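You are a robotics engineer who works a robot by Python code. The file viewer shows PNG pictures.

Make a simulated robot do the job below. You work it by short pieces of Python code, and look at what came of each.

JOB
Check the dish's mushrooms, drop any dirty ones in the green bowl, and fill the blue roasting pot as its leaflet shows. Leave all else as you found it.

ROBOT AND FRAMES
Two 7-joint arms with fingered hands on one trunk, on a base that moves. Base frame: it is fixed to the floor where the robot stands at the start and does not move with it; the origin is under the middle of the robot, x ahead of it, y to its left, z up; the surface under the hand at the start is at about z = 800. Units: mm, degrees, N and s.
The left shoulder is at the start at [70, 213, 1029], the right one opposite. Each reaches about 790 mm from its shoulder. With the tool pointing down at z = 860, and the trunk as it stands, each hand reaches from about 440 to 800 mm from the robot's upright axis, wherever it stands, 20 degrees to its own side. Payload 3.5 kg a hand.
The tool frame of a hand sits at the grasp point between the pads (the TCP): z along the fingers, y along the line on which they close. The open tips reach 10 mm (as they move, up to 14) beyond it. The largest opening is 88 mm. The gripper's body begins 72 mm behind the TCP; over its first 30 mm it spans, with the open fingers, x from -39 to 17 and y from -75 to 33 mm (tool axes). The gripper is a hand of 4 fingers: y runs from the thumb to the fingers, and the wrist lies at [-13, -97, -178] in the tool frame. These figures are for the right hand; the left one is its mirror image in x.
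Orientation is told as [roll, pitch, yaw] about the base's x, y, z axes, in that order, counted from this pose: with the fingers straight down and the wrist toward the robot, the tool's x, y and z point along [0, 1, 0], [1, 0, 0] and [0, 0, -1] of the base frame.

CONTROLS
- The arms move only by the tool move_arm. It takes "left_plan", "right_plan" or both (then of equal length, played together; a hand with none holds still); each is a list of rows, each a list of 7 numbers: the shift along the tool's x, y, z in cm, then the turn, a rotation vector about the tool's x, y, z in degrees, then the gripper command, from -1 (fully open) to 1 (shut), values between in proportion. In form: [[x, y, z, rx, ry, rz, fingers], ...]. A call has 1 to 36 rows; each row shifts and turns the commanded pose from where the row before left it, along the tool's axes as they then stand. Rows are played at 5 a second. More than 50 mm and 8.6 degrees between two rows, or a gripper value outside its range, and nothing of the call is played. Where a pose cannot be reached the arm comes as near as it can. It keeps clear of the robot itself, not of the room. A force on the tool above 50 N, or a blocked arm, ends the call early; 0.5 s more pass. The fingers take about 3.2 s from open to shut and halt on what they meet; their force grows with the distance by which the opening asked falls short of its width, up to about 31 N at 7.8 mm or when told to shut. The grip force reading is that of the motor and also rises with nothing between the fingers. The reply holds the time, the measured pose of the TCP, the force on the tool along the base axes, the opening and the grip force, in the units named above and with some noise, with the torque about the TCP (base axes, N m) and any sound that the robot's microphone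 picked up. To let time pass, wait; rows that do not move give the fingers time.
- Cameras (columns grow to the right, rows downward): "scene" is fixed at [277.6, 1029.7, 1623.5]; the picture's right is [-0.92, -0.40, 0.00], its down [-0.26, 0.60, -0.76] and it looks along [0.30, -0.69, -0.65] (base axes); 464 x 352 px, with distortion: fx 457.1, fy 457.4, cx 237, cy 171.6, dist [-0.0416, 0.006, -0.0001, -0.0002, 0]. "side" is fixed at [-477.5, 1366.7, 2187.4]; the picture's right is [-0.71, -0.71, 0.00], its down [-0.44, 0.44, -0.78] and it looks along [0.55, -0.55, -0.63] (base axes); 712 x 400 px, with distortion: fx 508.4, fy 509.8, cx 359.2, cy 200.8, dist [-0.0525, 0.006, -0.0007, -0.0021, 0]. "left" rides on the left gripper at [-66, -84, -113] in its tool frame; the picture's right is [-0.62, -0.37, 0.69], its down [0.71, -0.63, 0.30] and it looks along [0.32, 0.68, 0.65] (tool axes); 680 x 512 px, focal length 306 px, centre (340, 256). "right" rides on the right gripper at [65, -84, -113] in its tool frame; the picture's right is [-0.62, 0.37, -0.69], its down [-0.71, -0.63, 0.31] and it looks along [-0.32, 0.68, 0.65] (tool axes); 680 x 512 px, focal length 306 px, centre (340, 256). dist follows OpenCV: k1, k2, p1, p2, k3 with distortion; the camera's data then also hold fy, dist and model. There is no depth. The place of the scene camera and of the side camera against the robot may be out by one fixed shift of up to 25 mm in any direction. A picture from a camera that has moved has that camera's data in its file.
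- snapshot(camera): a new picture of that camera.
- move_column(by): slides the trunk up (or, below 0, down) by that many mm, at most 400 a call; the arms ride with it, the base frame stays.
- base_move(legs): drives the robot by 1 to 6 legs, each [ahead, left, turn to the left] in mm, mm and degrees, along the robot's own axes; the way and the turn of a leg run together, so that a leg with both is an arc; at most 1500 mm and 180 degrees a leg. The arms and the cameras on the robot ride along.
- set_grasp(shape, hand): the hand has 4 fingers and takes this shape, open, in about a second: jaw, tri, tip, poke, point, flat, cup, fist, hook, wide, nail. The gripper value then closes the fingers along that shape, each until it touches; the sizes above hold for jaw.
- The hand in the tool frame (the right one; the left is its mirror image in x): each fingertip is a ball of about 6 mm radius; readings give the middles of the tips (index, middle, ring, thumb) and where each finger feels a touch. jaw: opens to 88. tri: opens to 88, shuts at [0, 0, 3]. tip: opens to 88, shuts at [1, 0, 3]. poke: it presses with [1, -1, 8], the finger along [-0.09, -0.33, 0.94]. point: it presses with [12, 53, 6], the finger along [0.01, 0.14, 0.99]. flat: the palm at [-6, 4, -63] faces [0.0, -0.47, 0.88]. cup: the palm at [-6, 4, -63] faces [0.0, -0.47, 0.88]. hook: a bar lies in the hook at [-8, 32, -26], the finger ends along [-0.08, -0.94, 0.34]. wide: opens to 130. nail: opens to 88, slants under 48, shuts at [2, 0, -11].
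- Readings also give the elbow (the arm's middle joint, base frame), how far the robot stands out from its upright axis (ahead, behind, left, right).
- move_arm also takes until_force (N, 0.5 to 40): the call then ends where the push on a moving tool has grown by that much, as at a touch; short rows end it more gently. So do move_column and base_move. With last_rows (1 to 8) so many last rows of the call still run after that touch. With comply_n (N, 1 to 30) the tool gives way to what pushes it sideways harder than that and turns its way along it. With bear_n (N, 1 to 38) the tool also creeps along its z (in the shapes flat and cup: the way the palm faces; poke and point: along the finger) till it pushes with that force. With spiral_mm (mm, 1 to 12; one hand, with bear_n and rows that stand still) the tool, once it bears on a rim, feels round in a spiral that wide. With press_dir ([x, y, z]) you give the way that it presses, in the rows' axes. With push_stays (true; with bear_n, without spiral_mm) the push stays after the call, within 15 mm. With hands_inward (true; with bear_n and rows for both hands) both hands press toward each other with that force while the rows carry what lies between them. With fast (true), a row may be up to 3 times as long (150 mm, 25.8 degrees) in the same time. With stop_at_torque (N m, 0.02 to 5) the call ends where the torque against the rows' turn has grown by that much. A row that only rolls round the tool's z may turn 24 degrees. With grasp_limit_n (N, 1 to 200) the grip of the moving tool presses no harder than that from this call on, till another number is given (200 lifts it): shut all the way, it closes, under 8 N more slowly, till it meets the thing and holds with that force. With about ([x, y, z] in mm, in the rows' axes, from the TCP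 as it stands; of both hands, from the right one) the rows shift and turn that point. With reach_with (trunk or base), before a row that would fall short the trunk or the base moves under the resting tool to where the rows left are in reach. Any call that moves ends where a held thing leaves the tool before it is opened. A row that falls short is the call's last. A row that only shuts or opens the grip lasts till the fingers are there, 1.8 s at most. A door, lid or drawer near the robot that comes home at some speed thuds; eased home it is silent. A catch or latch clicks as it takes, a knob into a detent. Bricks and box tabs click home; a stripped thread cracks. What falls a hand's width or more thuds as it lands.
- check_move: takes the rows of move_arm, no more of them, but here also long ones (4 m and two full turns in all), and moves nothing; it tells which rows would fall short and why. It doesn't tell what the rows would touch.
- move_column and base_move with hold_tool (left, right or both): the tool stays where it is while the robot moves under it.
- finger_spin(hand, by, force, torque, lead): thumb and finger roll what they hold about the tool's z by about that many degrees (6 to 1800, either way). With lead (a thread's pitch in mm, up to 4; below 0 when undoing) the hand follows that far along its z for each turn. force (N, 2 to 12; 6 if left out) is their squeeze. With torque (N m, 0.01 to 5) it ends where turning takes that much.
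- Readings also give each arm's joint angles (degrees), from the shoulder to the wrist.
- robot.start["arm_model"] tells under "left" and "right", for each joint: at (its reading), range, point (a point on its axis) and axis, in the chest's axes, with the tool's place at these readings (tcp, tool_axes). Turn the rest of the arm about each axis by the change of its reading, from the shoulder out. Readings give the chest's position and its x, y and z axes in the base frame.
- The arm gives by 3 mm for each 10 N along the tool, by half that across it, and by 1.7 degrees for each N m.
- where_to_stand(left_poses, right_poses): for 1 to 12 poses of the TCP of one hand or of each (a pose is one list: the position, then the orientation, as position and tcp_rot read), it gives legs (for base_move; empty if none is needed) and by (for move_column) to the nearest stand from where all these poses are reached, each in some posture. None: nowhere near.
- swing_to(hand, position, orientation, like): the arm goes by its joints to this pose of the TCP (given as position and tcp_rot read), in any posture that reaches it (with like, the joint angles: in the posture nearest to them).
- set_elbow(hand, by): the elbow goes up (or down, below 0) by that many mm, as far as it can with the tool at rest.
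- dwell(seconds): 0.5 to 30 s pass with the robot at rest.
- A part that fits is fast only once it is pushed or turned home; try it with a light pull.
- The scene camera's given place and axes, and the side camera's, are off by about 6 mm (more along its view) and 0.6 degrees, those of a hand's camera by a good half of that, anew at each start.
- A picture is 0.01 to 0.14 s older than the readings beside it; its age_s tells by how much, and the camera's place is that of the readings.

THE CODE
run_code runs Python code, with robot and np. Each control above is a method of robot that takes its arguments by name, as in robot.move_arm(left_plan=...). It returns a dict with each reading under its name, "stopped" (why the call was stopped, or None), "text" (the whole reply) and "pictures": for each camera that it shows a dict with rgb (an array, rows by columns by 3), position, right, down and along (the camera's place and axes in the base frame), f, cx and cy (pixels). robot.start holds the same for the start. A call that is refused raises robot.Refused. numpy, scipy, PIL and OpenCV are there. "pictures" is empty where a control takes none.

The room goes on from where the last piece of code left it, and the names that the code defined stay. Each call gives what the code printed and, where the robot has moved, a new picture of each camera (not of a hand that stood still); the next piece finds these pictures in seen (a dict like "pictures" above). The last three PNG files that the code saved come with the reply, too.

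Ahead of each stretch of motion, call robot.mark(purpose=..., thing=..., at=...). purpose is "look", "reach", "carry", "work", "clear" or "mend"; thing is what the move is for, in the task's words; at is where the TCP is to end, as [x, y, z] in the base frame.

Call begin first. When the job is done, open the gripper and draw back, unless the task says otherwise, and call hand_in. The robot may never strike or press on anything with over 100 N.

Request:
begin()

```text
The code runs in /workdir/runs/start0.
clock: 0.0
left_position: [366.1, 456.0, 969.6]
left_tcp_rot: [-0.1, 0.2, -0.1]
left_ft_force: [-0.9, 0.8, 0.5]
left_torque: [0.02, 0.0, 0.01]
left_width: 87.7
left_grasp_force: 0.1
left_shape: jaw
left_fingertips: [[-5.1, 48.0, 1.9], [8.5, 49.7, 2.9], [23.4, 50.1, -0.1], [-0.7, -49.9, 1.3]]
left_joint angles: [160.5, 4.3, -71.3, 118.1, -55.7, -19.9, -32.9]
left_elbow: [175.7, 263.5, 1302.5]
right_position: [562.0, 10.9, 960.9]
right_tcp_rot: [-0.1, 0.1, 0.0]
right_ft_force: [-0.8, -0.1, -0.7]
right_torque: [0.0, 0.04, 0.02]
right_width: 87.7
right_grasp_force: 0.0
right_shape: jaw
right_fingertips: [[4.5, 49.3, 2.1], [-8.7, 50.2, 2.6], [-23.2, 49.3, 0.3], [0.3, -50.0, 1.1]]
right_joint angles: [137.8, -1.7, 54.3, 83.9, 55.0, -14.2, -3.3]
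right_elbow: [280.0, -181.0, 1234.4]
trunk travel left (down, up): [-592.0, 248.0]
robot x, y, heading: [-1.5, 4.5, 0.1]
stands out: [626.0, 265.0, 518.0, 275.0]
chest position: [4.3, 2.1, 1028.8]
chest axes: [[1.0, 0.0, -0.0027], [0.0, 1.0, -0.0013], [0.0027, 0.0013, 1.0]]
at 0 s; pictures: scene, right, left, side
```

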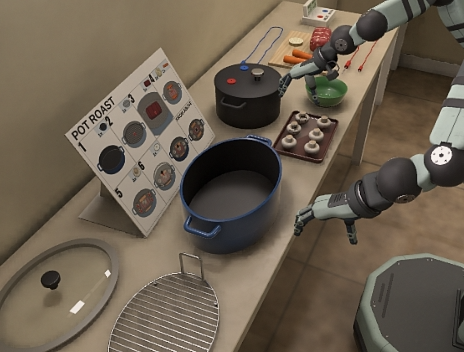

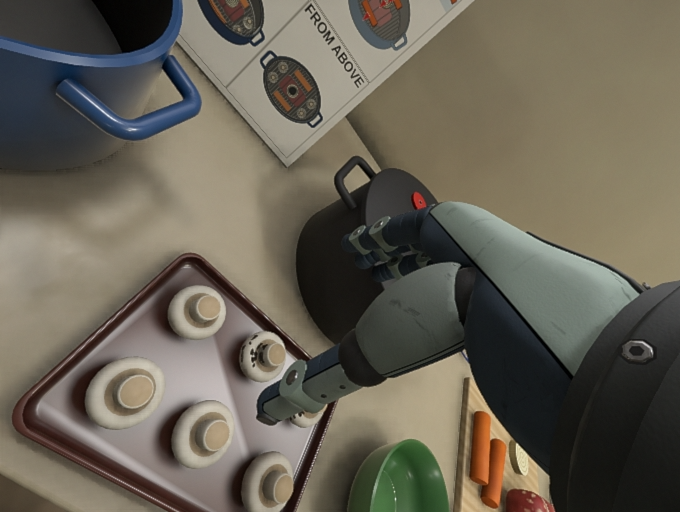

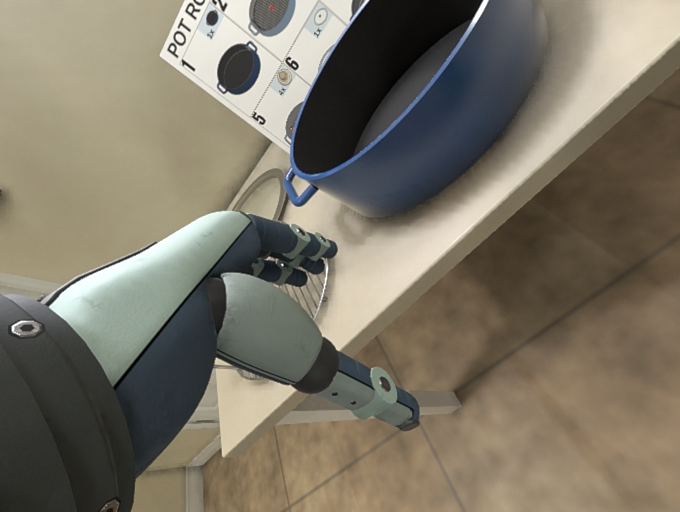

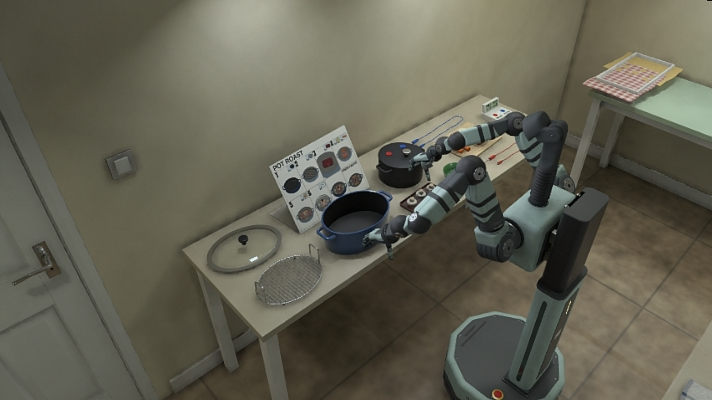

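```python
import cv2, json
from PIL import Image
print(robot.start.keys())
P=robot.start['pictures']
for k,v in P.items():
    print(k,{a:(b if a!='rgb' else b.shape) for a,b in v.items()})
print(json.dumps(robot.start['arm_model'],default=str))
def crop(p,box,s,name):
    im=Image.fromarray(np.asarray(p['rgb'] if isinstance(p,dict) else p).astype(np.uint8)).crop(box)
    im=im.resize((int(im.width*s),int(im.height*s)),Image.BICUBIC); im.save(name)
crop(P['scene'],(50,30,230,250),5,'a.png')
crop(P['scene'],(200,0,420,180),5,'b.png')
crop(P['right'],(170,0,480,180),4,'c.png')
```

```text
dict_keys(['stopped', 'text', 'clock', 'left_position', 'left_tcp_rot', 'left_ft_force', 'left_torque', 'left_width', 'left_grasp_force', 'left_shape', 'left_fingertips', 'left_joint angles', 'left_elbow', 'right_position', 'right_tcp_rot', 'right_ft_force', 'right_torque', 'right_width', 'right_grasp_force', 'right_shape', 'right_fingertips', 'right_joint angles', 'right_elbow', 'trunk travel left (down, up)', 'robot x, y, heading', 'stands out', 'chest position', 'chest axes', 'pictures', 'arm_model'])
scene {'position': array([ 277.6, 1029.7, 1623.5]), 'right': array([-0.9178, -0.397 ,  0.    ]), 'down': array([-0.2596,  0.6003, -0.7565]), 'along': array([ 0.3003, -0.6943, -0.654 ]), 'f': 457.1, 'cx': 237.0, 'cy': 171.6, 'fy': 457.4, 'dist': array([-0.0416,  0.006 , -0.0001, -0.0002,  0.    ]), 'model': 'radial', 'age_s': 0.1, 'rgb': (352, 464, 3)}
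right {'position': array([ 477.2,   76.8, 1072.9]), 'right': array([ 0.3693, -0.6192,  0.693 ]), 'down': array([-0.6298, -0.715 , -0.3034]), 'along': array([ 0.6834, -0.3244, -0.654 ]), 'f': 305.9, 'cx': 340.0, 'cy': 256.0, 'age_s': 0.108, 'rgb': (512, 680, 3)}
left {'position': array([ 282.4,  391.8, 1082.2]), 'right': array([-0.3686, -0.6213, -0.6915]), 'down': array([-0.6301,  0.7138, -0.3056]), 'along': array([ 0.6835,  0.3231, -0.6546]), 'f': 305.9, 'cx': 340.0, 'cy': 256.0, 'age_s': 0.109, 'rgb': (512, 680, 3)}
side {'position': array([-477.5, 1366.7, 2187.4]), 'right': array([-0.7058, -0.7084,  0.    ]), 'down': array([-0.4446,  0.443 , -0.7785]), 'along': array([ 0.5515, -0.5495, -0.6277]), 'f': 508.4, 'cx': 359.2, 'cy': 200.8, 'fy': 509.8, 'dist': array([-0.0525,  0.006 , -0.0007, -0.0021,  0.    ]), 'model': 'radial', 'age_s': 0.109, 'rgb': (400, 712, 3)}
{"left": {"at": [160.53, 4.33, -71.29, 118.09, -55.72, -19.88, -32.95], "range": [[-66.0, 170.0], [-23.0, 147.0], [-147.0, 147.0], [2.0, 144.0], [-84.0, 84.0], [-115.0, 115.0], [-172.0, 172.0]], "point": [[67.2, 144.0, 0.5], [67.2, 211.5, 0.6], [96.4, 218.1, 83.9], [172.6, 260.7, 273.4], [205.0, 452.4, 163.2], [262.6, 465.9, 121.6], [295.9, 465.9, 77.8]], "axis": [[0.0, -1.0, -0.0013], [-0.9437, -0.0004, 0.3308], [-0.3298, -0.0742, -0.9411], [-0.9019, 0.3194, 0.2909], [0.4223, 0.5102, 0.7492], [0.4329, -0.8397, 0.3278], [-0.6053, -0.0013, 0.796]], "slides": [false, false, false, false, false, false, false], "tcp": [360.2, 453.6, -55.9], "tool_axes": [[0.0, 1.0, 0.0016], [1.0, 0.0, 0.0044], [0.0044, 0.0016, -1.0]]}, "right": {"at": [137.75, -1.73, 54.28, 83.95, 55.03, -14.17, -3.27], "range": [[-66.0, 170.0], [-23.0, 147.0], [-147.0, 147.0], [2.0, 144.0], [-84.0, 84.0], [-115.0, 115.0], [-172.0, 172.0]], "point":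 [[67.2, -146.8, 0.1], [67.2, -214.3, 0.1], [126.6, -211.7, 65.7], [277.0, -182.2, 207.1], [402.5, -4.2, 157.0], [459.0, -5.1, 111.9], [492.3, -5.0, 68.1]], "axis": [[0.0, -1.0, -0.0013], [0.7421, 0.0009, -0.6703], [0.67, 0.0292, 0.7418], [-0.6143, 0.5829, 0.5319], [-0.6224, 0.0566, -0.7807], [-0.0454, -0.9983, -0.0361], [0.6053, 0.0013, -0.796]], "slides": [false, false, false, false, false, false, false], "tcp": [556.7, 7.8, -65.5], "tool_axes": [[0.0, 1.0, 0.0016], [1.0, 0.0, 0.0043], [0.0043, 0.0016, -1.0]]}}
at 0 s; pictures: a.png, b.png, c.png
```

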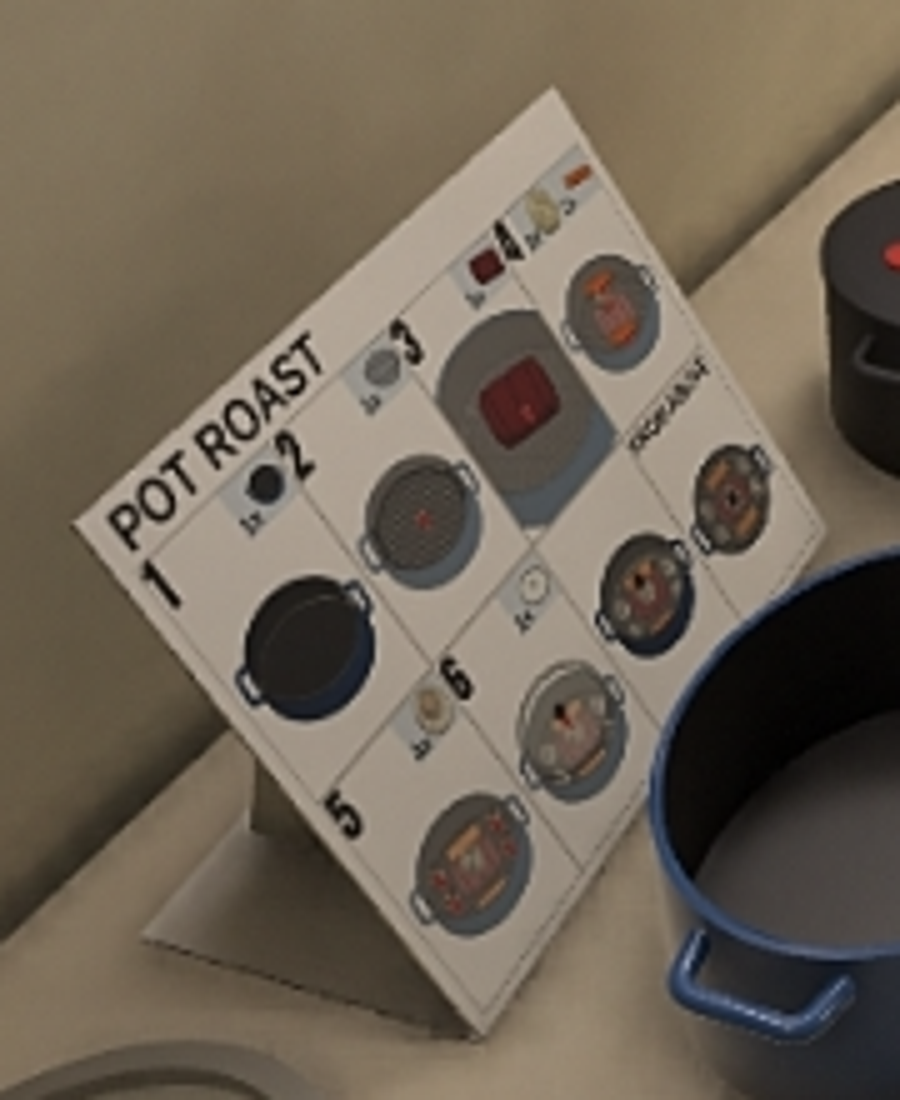

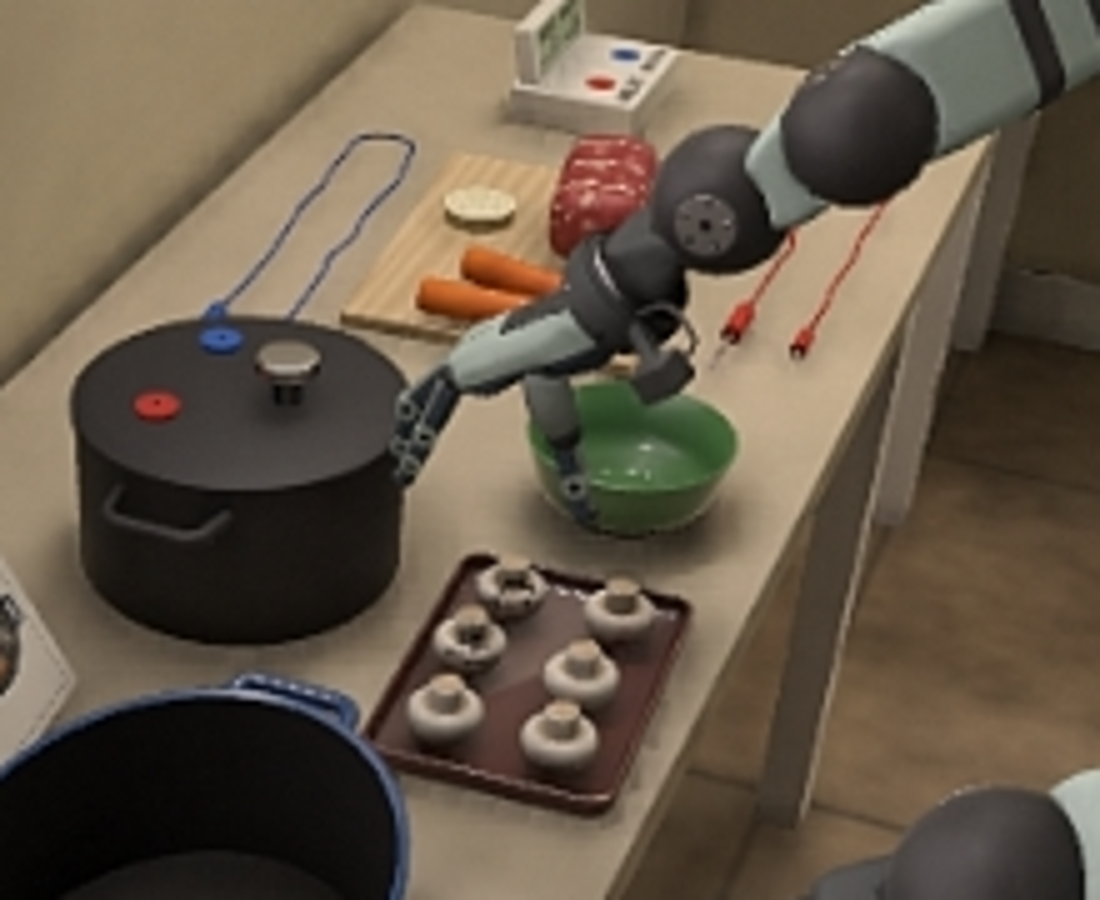

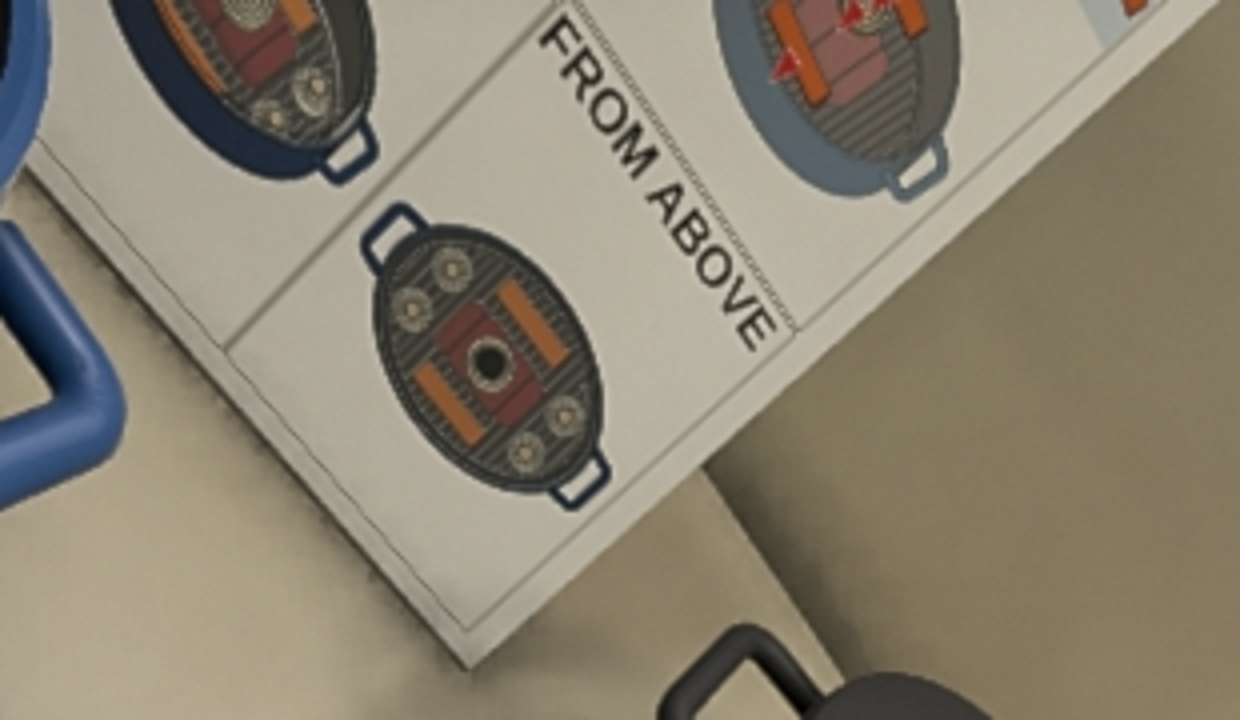

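```python
from scipy.spatial.transform import Rotation as Rot
np.set_printoptions(precision=1,suppress=True,linewidth=160)
def snap(cam,n=1):
    acc=[]
    for i in range(n):
        r=robot.snapshot(camera=cam); p=r['pictures'][cam]; acc.append(p['rgb'].astype(float))
    p=dict(p); p['rgb']=np.clip(np.mean(acc,0),0,255).astype(np.uint8); return p
def KD(p):
    K=np.array([[p['f'],0,p['cx']],[0,p.get('fy',p['f']),p['cy']],[0,0,1.]]); D=np.array(p.get('dist',np.zeros(5)),float)
    return K,D
def CR(p): return np.array([p['right'],p['down'],p['along']],float).T
def ray(p,uv):
    K,D=KD(p); x=cv2.undistortPoints(np.array([[uv]],float),K,D)[0,0]
    d=CR(p)@np.array([x[0],x[1],1.]); return np.array(p['position'],float),d/np.linalg.norm(d)
def onz(p,uv,z):
    o,d=ray(p,uv); return o+d*(z-o[2])/d[2]
def proj(p,X):
    K,D=KD(p); X=np.atleast_2d(np.array(X,float)); Xc=(X-p['position'])@CR(p)
    return cv2.projectPoints(Xc,np.zeros(3),np.zeros(3),K,D)[0][:,0]
def tri(*obs):
    A=np.zeros((3,3));b=np.zeros(3);rs=[ray(p,uv) for p,uv in obs]
    for o,d in rs:
        M=np.eye(3)-np.outer(d,d);A+=M;b+=M@o
    X=np.linalg.solve(A,b); return X,[round(float(np.linalg.norm(np.cross(X-o,d))),1) for o,d in rs]
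from PIL import ImageDraw
def gcrop(p,box,s,name,step=10,pts=None,gamma=1.0,lines=None):
    a=np.asarray(p['rgb']).astype(float); a=255*(a/255)**gamma
    im=Image.fromarray(a.astype(np.uint8)).crop(box)
    im=im.resize((int(im.width*s),int(im.height*s)),Image.BICUBIC); d=ImageDraw.Draw(im)
    T=lambda u,v:((u-box[0]+.5)*s,(v-box[1]+.5)*s)
    if step:
        for u in range(-(-box[0]//step)*step,box[2],step):
            x,_=T(u,0); d.line([(x,0),(x,8)],fill=(255,255,0)); d.text((x+2,8),str(u),fill=(255,255,0))
            for v in range(-(-box[1]//step)*step,box[3],step):
                x,y=T(u,v); d.point([(x,y),(x+1,y),(x,y+1),(x-1,y),(x,y-1)],fill=(0,255,255))
        for v in range(-(-box[1]//step)*step,box[3],step):
            _,y=T(0,v); d.line([(0,y),(8,y)],fill=(255,255,0)); d.text((10,y-5),str(v),fill=(255,255,0))
    if pts is not None:
        for u,v in pts:
            x,y=T(u,v); d.ellipse([x-1.5,y-1.5,x+1.5,y+1.5],fill=(255,0,255))
    im.save(name)
S0=snap('scene',12);D0=snap('side',12);L0=snap('left',6);R0=snap('right',6)
print(robot.snapshot(camera='scene')['text'])
gcrop(S0,(0,220,240,352),5,'a.png')
gcrop(D0,(190,180,410,320),6,'b.png')
gcrop(D0,(360,80,560,220),6,'c.png')
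```

```text
taken
at 0 s; pictures: a.png, b.png, c.png
```

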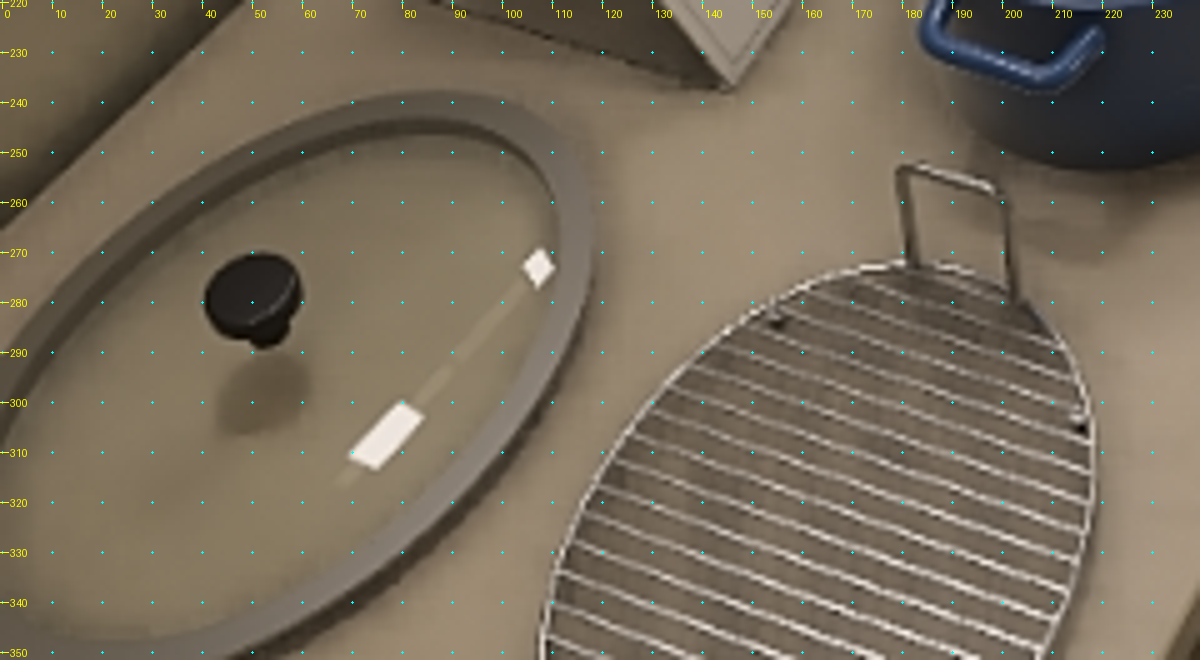

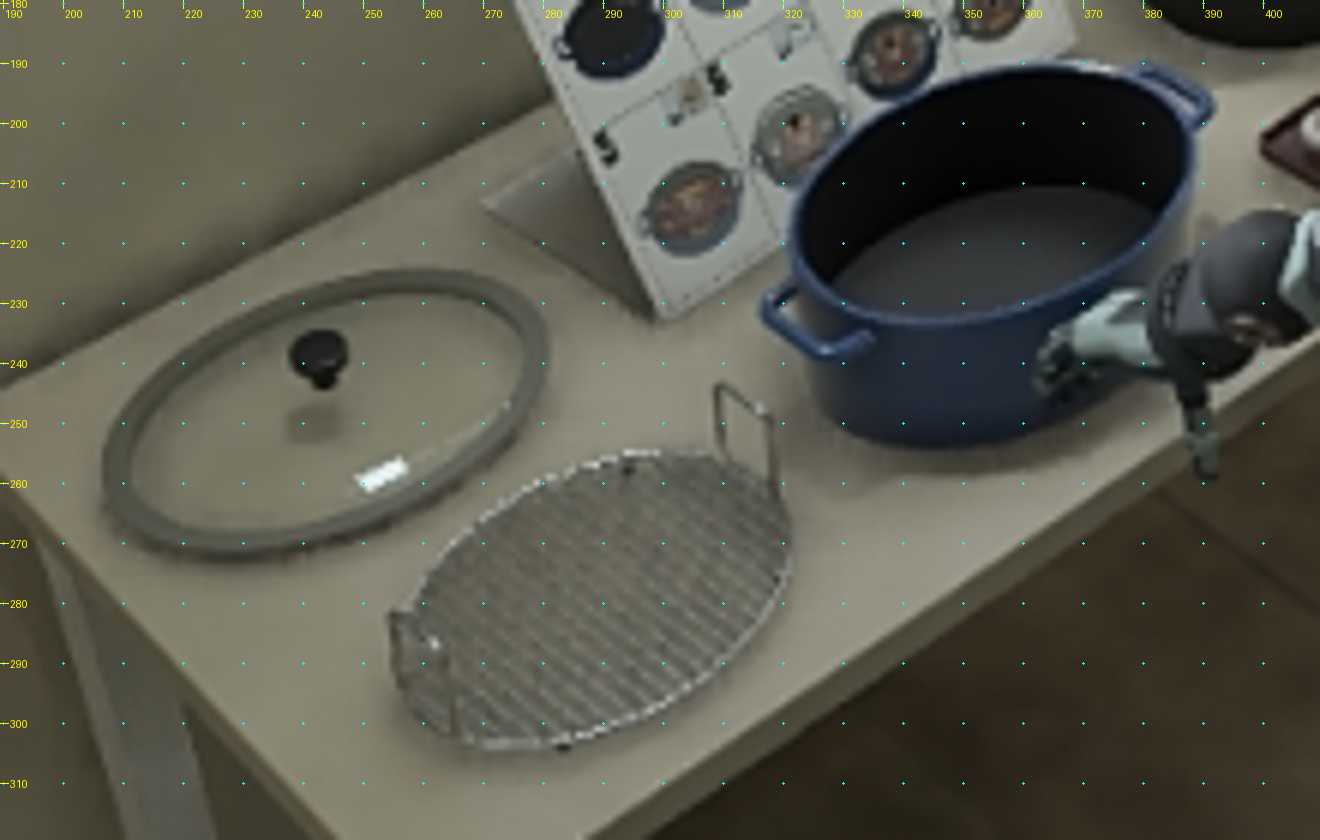

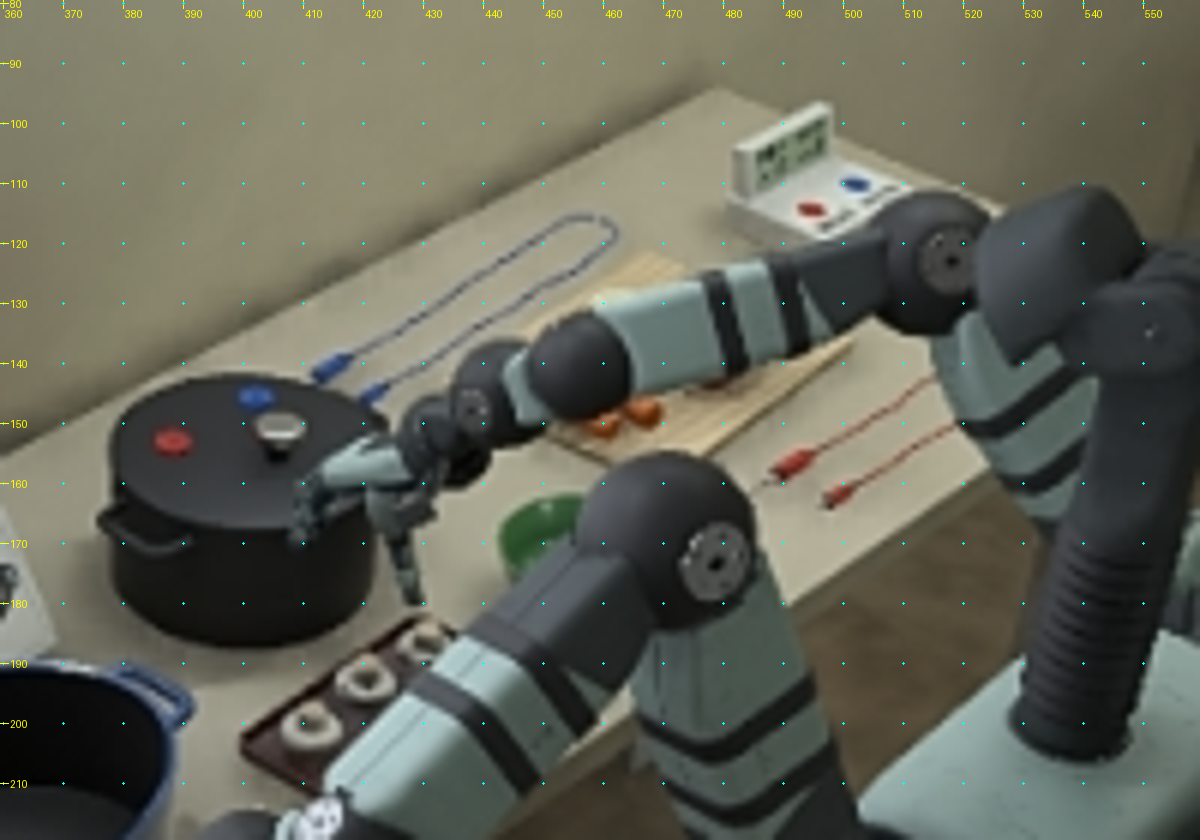

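```python
gcrop(S0,(160,100,360,270),6,'a.png')
gcrop(R0,(0,230,360,512),3.5,'b.png',step=20)
gcrop(L0,(140,0,420,230),4.5,'c.png',step=20)
```

```text
at 0 s; pictures: a.png, b.png, c.png
```

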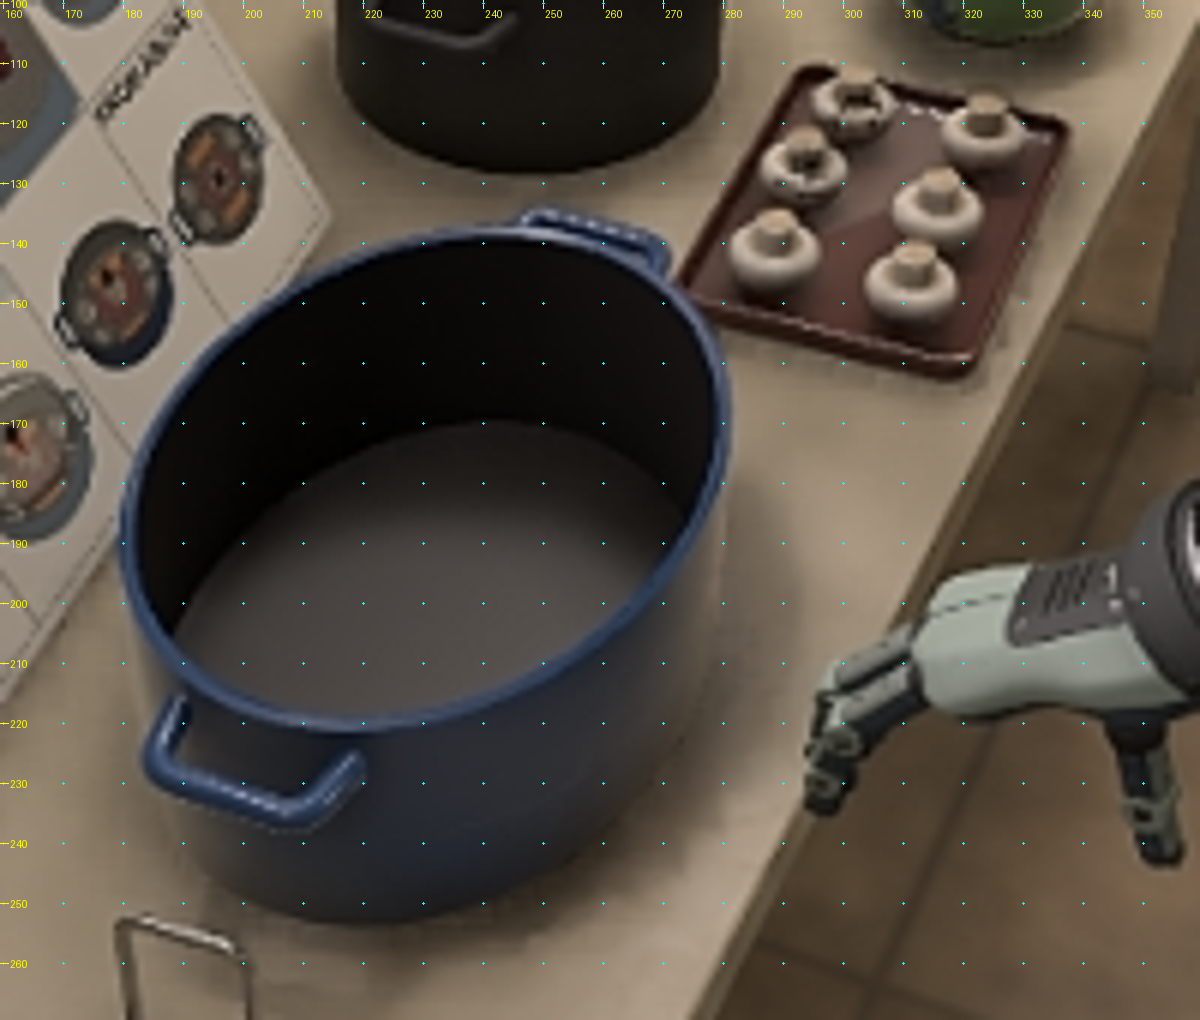

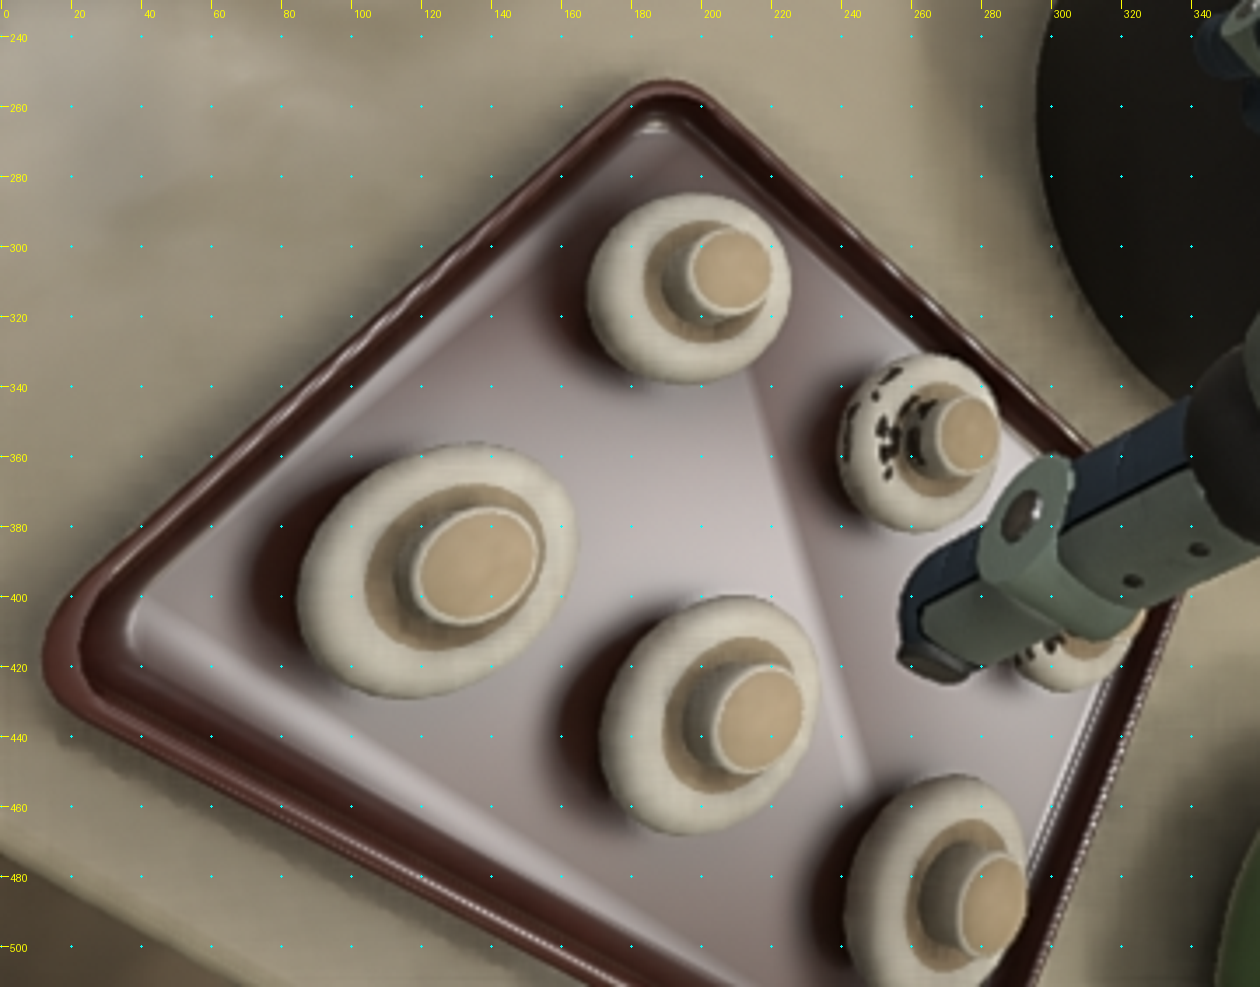

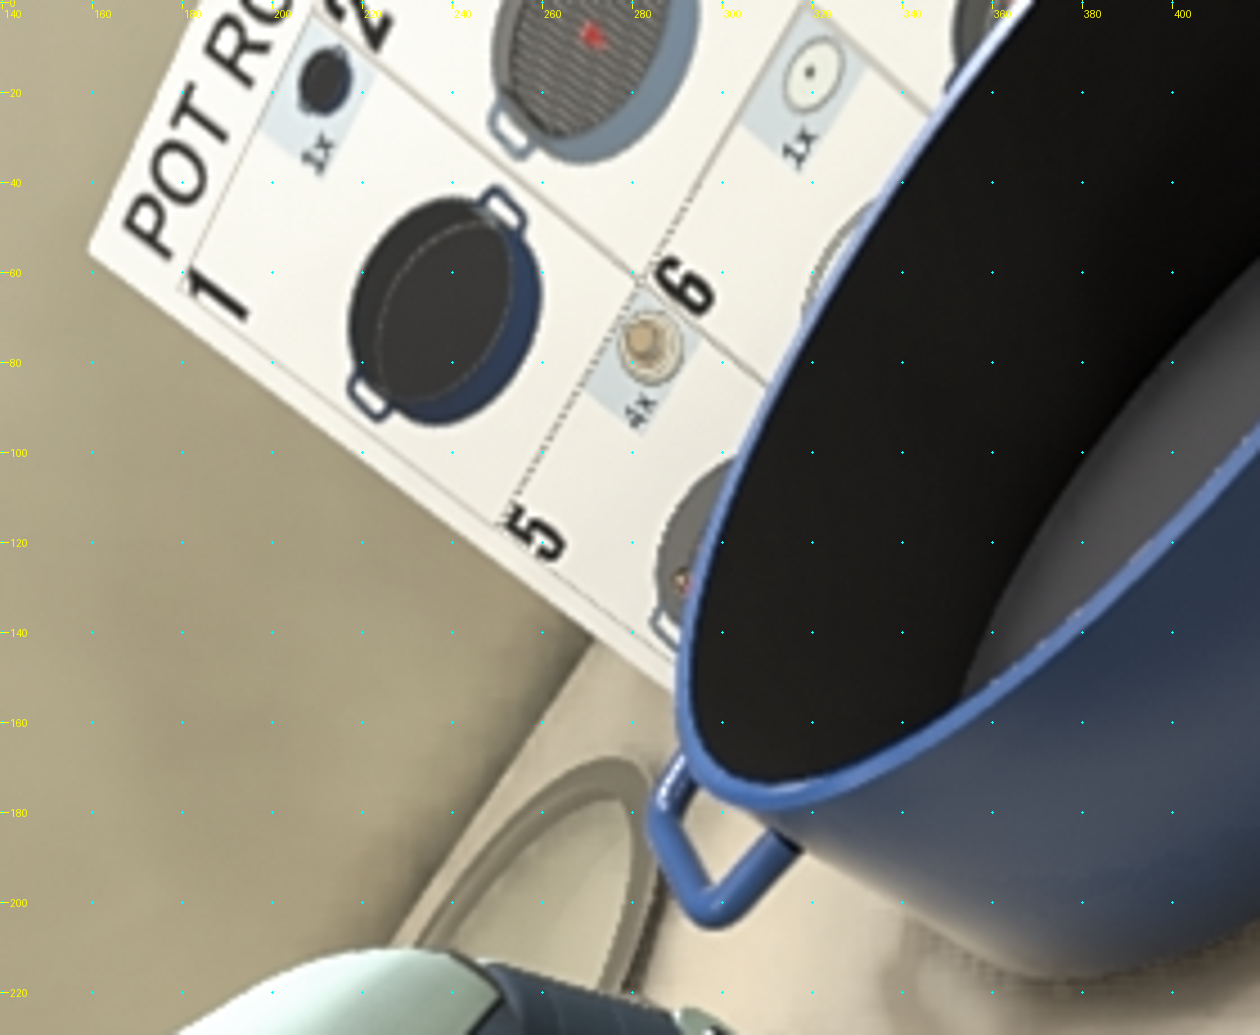

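```python
gcrop(S0,(250,0,390,120),9,'a.png')
gcrop(R0,(0,0,360,230),3.5,'b.png',step=20)
gcrop(R0,(330,360,570,512),5,'c.png',step=20)
```

```text
at 0 s; pictures: a.png, b.png, c.png
```

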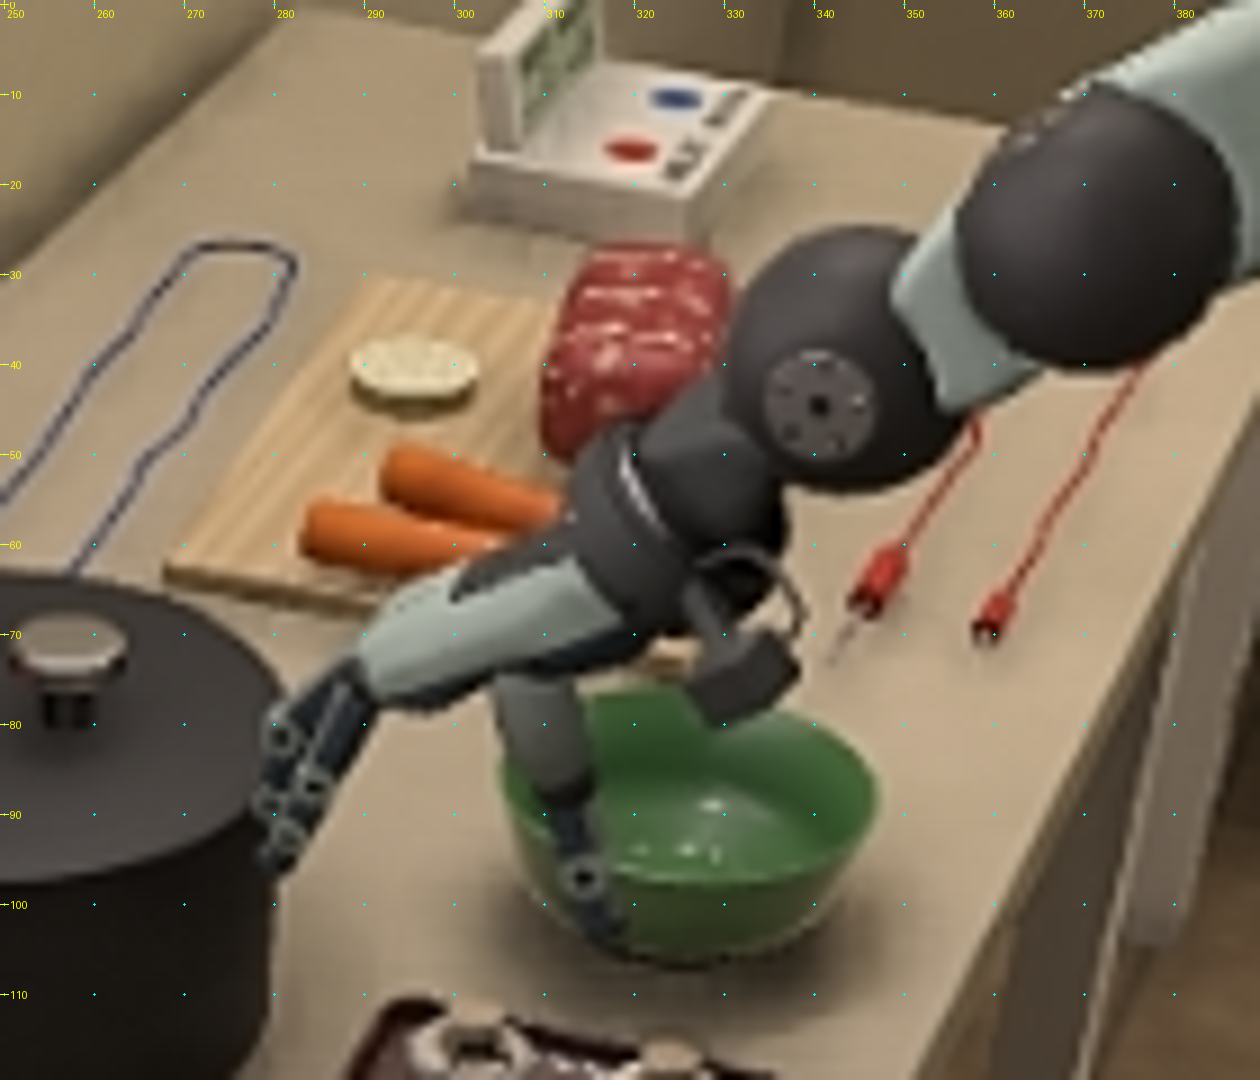

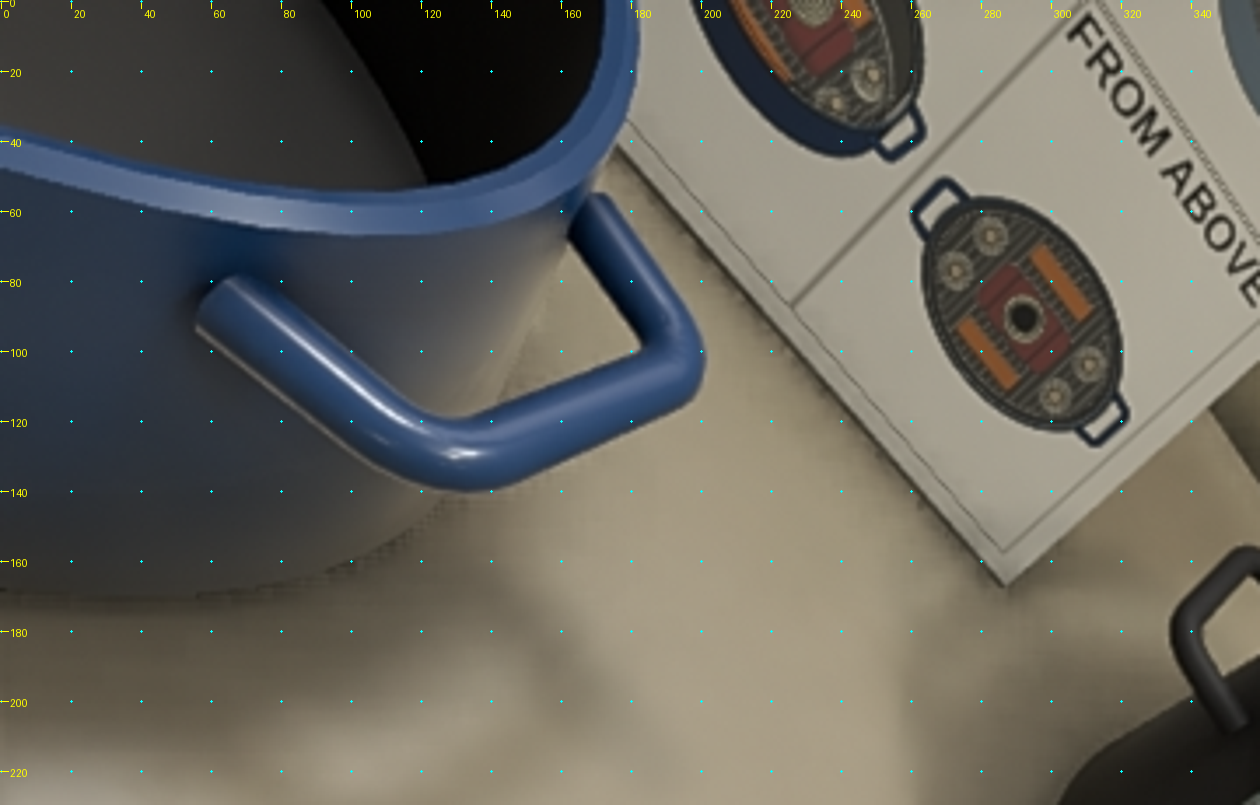

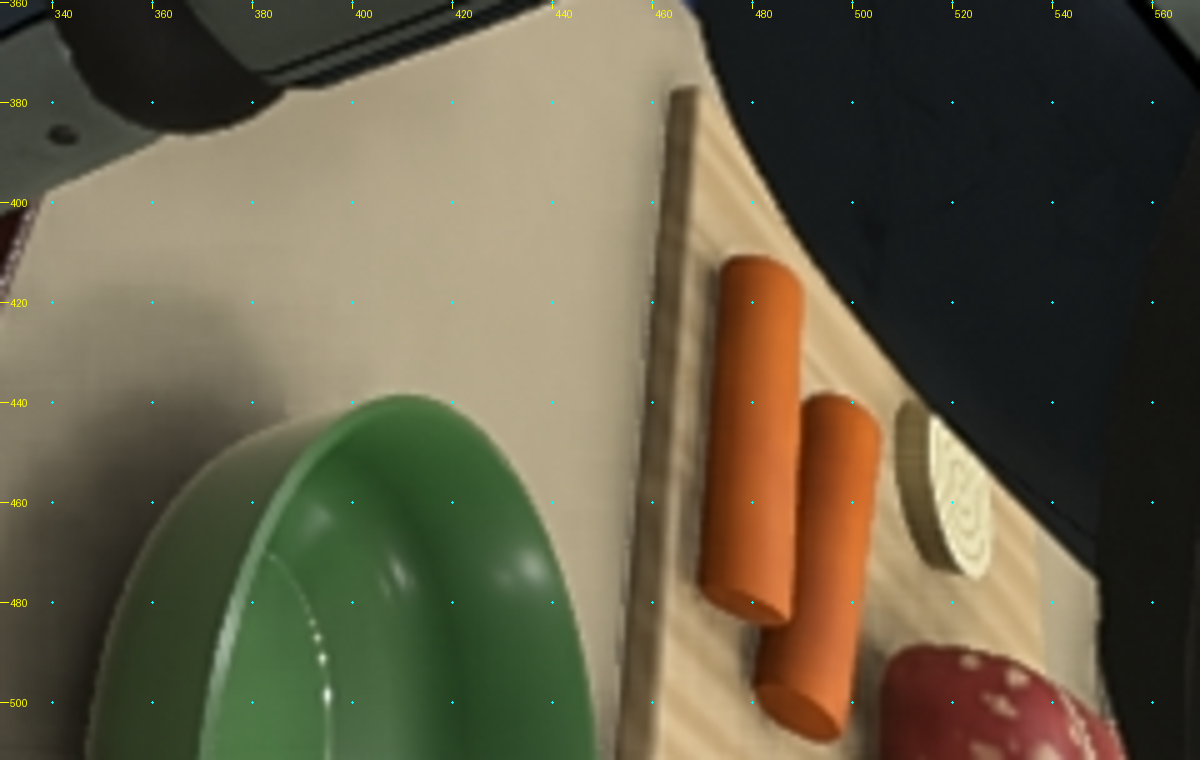

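```python
from scipy.optimize import least_squares
R00=np.array([[0,1,0],[1,0,0],[0,0,-1.]]).T
def Rm(rpy): return Rot.from_euler('xyz',rpy,degrees=True).as_matrix()@R00
def rpy_of(R): return Rot.from_matrix(R@R00.T).as_euler('xyz',degrees=True)
st=robot.start
cams={'S':S0,'D':D0,'L':L0,'R':R0}
obs={
'M1':dict(R=(208.5,307),S=(288.8,136.5),D=(411.8,197.7)),
'M2':dict(R=(275.5,353.5),S=(293.5,122.5),D=(421,190)),
'M4':dict(R=(135.5,391),S=(312.2,141.7)),
'M5':dict(R=(217,435),S=(316.3,129.2)),
'M6':dict(R=(283.5,488),S=(324,117)),
'lfBR':dict(R=(286.5,167),S=(214.5,135.5),D=(368.5,186)),
'lfTL':dict(L=(159,54.5),S=(64.1,134.1)),
'lfBL':dict(S=(145.8,237.3),D=(300,232.8)),
'hRn':dict(R=(130,130),S=(268.5,140),D=(390.5,196.5)),
'hRf':dict(R=(192.5,104),S=(248.5,135.3),D=(381.5,191.3)),
'hLn':dict(L=(297.5,202),S=(208.5,235),D=(326.5,238)),
'hLf':dict(L=(286.5,180.5),S=(185.3,227),D=(317.5,231.5)),
'onion':dict(R=(521.5,458.5),S=(295.5,39.8)),
'board':dict(R=(468.5,377.5),S=(267.8,62.5)),
'red':dict(R=(419,200),S=(231,80.6),D=(388.2,152.8)),
'knob':dict(S=(50,277.7),D=(242.5,238)),
'rk1':dict(S=(180,252.7),D=(309,243.3)),
'rk2':dict(S=(200.3,257.7),D=(317.8,248.3)),
'rk1b':dict(S=(182.2,272.5),D=(310.2,255.8)),
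'rk2b':dict(S=(202,279),D=(318.6,261.8)),
'foot':dict(S=(155,284.3),D=(294.2,257.7)),
}
known={'lth':(np.array(st['left_position'])+Rm(st['left_tcp_rot'])@np.array(st['left_fingertips'][3]),dict(S=(353,240),D=(390.5,256.5))),
'rth':(np.array(st['right_position'])+Rm(st['right_tcp_rot'])@np.array(st['right_fingertips'][3]),dict(S=(316.7,102.5),D=(428,178)))}
for k,o in obs.items(): print(k,*tri(*[(cams[c],uv) for c,uv in o.items()]))
for k,(X,o) in known.items(): print(k,X,*tri(*[(cams[c],uv) for c,uv in o.items()]))
def adj(p,x):
    q=dict(p);R=CR(p);q['position']=np.array(p['position'])+R@x[:3]
    R2=R@Rot.from_rotvec(np.radians(x[3:6])).as_matrix();q['right'],q['down'],q['along']=R2.T;return q
names=list(obs)
X0=np.array([tri(*[(cams[c],uv) for c,uv in obs[k].items()])[0] for k in names])
def mk(x):
    C={c:adj(cams[c],x[6*i:6*i+6]) for i,c in enumerate('SDLR')}
    for c in 'SD': C[c]['position']=C[c]['position']+x[24:27]
    return C
def res(x):
    C=mk(x);X=x[27:].reshape(-1,3);r=[]
    for k,Xk in zip(names,X):
        for c,uv in obs[k].items(): r+=list((proj(C[c],Xk)[0]-uv)/(0.5 if c in 'SD' else 1.0))
    for k,(Xk,o) in known.items():
        for c,uv in o.items(): r+=list((proj(C[c],Xk)[0]-uv)/1.0)
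    for i,c in enumerate('SDLR'):
        s=1 if c in 'SD' else .55
        r+=list(x[6*i:6*i+3]/(np.array([4,4,7])*s))+list(x[6*i+3:6*i+6]/(.4*s))
    r+=list(x[24:27]/14)
    return np.array(r)
sol=least_squares(res,np.r_[np.zeros(27),X0.ravel()],loss='soft_l1')
print(sol.cost);print(np.round(sol.x[:24].reshape(4,6),2).tolist(),sol.x[24:27])
C=mk(sol.x);PT=dict(zip(names,sol.x[27:].reshape(-1,3)))
for k in names: print(k,PT[k],[np.round(proj(C[c],PT[k])[0]-uv,1).tolist() for c,uv in obs[k].items()])
```

```text
M1 [552.2  38.7 868.9] [10.0, 2.6, 9.1]
M2 [556.  -19.9 875.6] [10.7, 3.4, 11.7]
M4 [492.9  40.  874.8] [9.4, 9.4]
M5 [496.2  -8.4 883.5] [9.4, 9.4]
M6 [490.8 -58.5 893.7] [11.0, 11.0]
lfBR [761.3  73.7 831.6] [1.5, 4.5, 3.0]
lfTL [ 896.2  488.2 1069.3] [9.9, 9.9]
lfBL [743.6 479.8 825.4] [2.4, 2.4]
hRn [577.7 137.6 916.2] [5.8, 3.3, 6.8]
hRf [628.7 138.2 914.6] [2.3, 4.6, 6.7]
hLn [574.7 486.6 912.2] [4.5, 5.7, 1.3]
hLf [627.6 485.9 911.2] [4.7, 6.8, 2.3]
onion [ 747.6 -604.3  831.3] [19.5, 19.5]
board [ 755.6 -340.4  857.3] [14.5, 14.5]
red [756.3 -38.1 950.8] [9.8, 7.8, 3.4]
knob [850.7 672.3 853. ] [3.8, 3.8]
rk1 [620.2 532.3 888.2] [3.6, 3.6]
rk2 [575.9 528.1 890. ] [3.4, 3.4]
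rk1b [622.7 530.  819. ] [3.0, 3.0]
rk2b [575.8 528.8 820. ] [3.1, 3.1]
foot [665.7 573.7 808.9] [3.0, 3.0]
lth [316.2 455.4 968.5] [300.2 443.4 982.5] [2.1, 2.1]
rth [512.   11.2 959.9] [490.9  12.3 981. ] [0.3, 0.3]
9.32933787221247
[[-0.8, 0.56, 0.7, -0.44, -0.31, -0.03], [-0.24, -0.08, -0.73, -0.02, -0.11, 0.04], [-0.05, -0.56, -0.59, 0.05, -0.01, 0.01], [0.26, 0.95, -1.19, -0.1, 0.14, -0.08]] [11.4 12.2 -4.6]
M1 [574.   34.  839.2] [[-0.1, 0.1], [-0.1, -0.1], [-0.1, 0.0]]
M2 [581.8 -34.9 839.5] [[0.2, -0.0], [0.2, 0.2], [-0.3, -0.1]]
M4 [505.4  33.5 840.9] [[-0.0, 0.0], [-0.0, -0.0]]
M5 [510.8 -28.  841. ] [[0.1, -0.1], [0.2, 0.0]]
M6 [507.6 -98.4 840. ] [[0.0, -0.0], [0.1, 0.0]]
lfBR [790.6  72.2 804.3] [[0.0, -0.1], [-0.2, -0.1], [0.4, 0.2]]
lfTL [ 917.4  497.  1061.9] [[-0.0, -0.1], [-0.0, 0.0]]
lfBL [759.2 497.5 815.6] [[0.1, -0.3], [-0.2, 0.5]]
hRn [596.7 145.  897.2] [[-0.2, 0.2], [-0.3, -0.0], [0.2, -0.4]]
hRf [650.2 145.7 895.3] [[0.2, -0.1], [0.5, 0.5], [-0.5, -0.4]]
hLn [595.9 495.9 896.4] [[-0.2, -0.2], [-0.1, 0.1], [0.3, 0.1]]
hLf [650.3 495.1 896.1] [[0.2, 0.2], [0.1, 0.1], [-0.3, -0.4]]
onion [ 767.6 -627.   808.8] [[0.2, 0.2], [-0.1, 0.1]]
board [ 803.3 -408.9  806.2] [[0.3, 0.0], [-0.0, 0.2]]
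red [789.  -48.  926.7] [[-0.4, 0.0], [-0.0, -0.4], [0.0, 0.1]]
knob [852.6 697.1 860.5] [[-0.1, 0.1], [0.3, -0.2]]
rk1 [634.6 549.7 881. ] [[-0.0, 0.1], [0.1, -0.1]]
rk2 [590.3 545.5 882.5] [[-0.0, 0.0], [0.0, -0.1]]
rk1b [636.3 548.9 812.8] [[0.0, -0.1], [-0.1, 0.1]]
rk2b [589.6 547.4 813.6] [[0.0, -0.0], [-0.1, 0.1]]
foot [677.7 594.  805.1] [[0.0, -0.1], [-0.1, 0.1]]
at 0 s; pictures: none, as the robot has not moved
```

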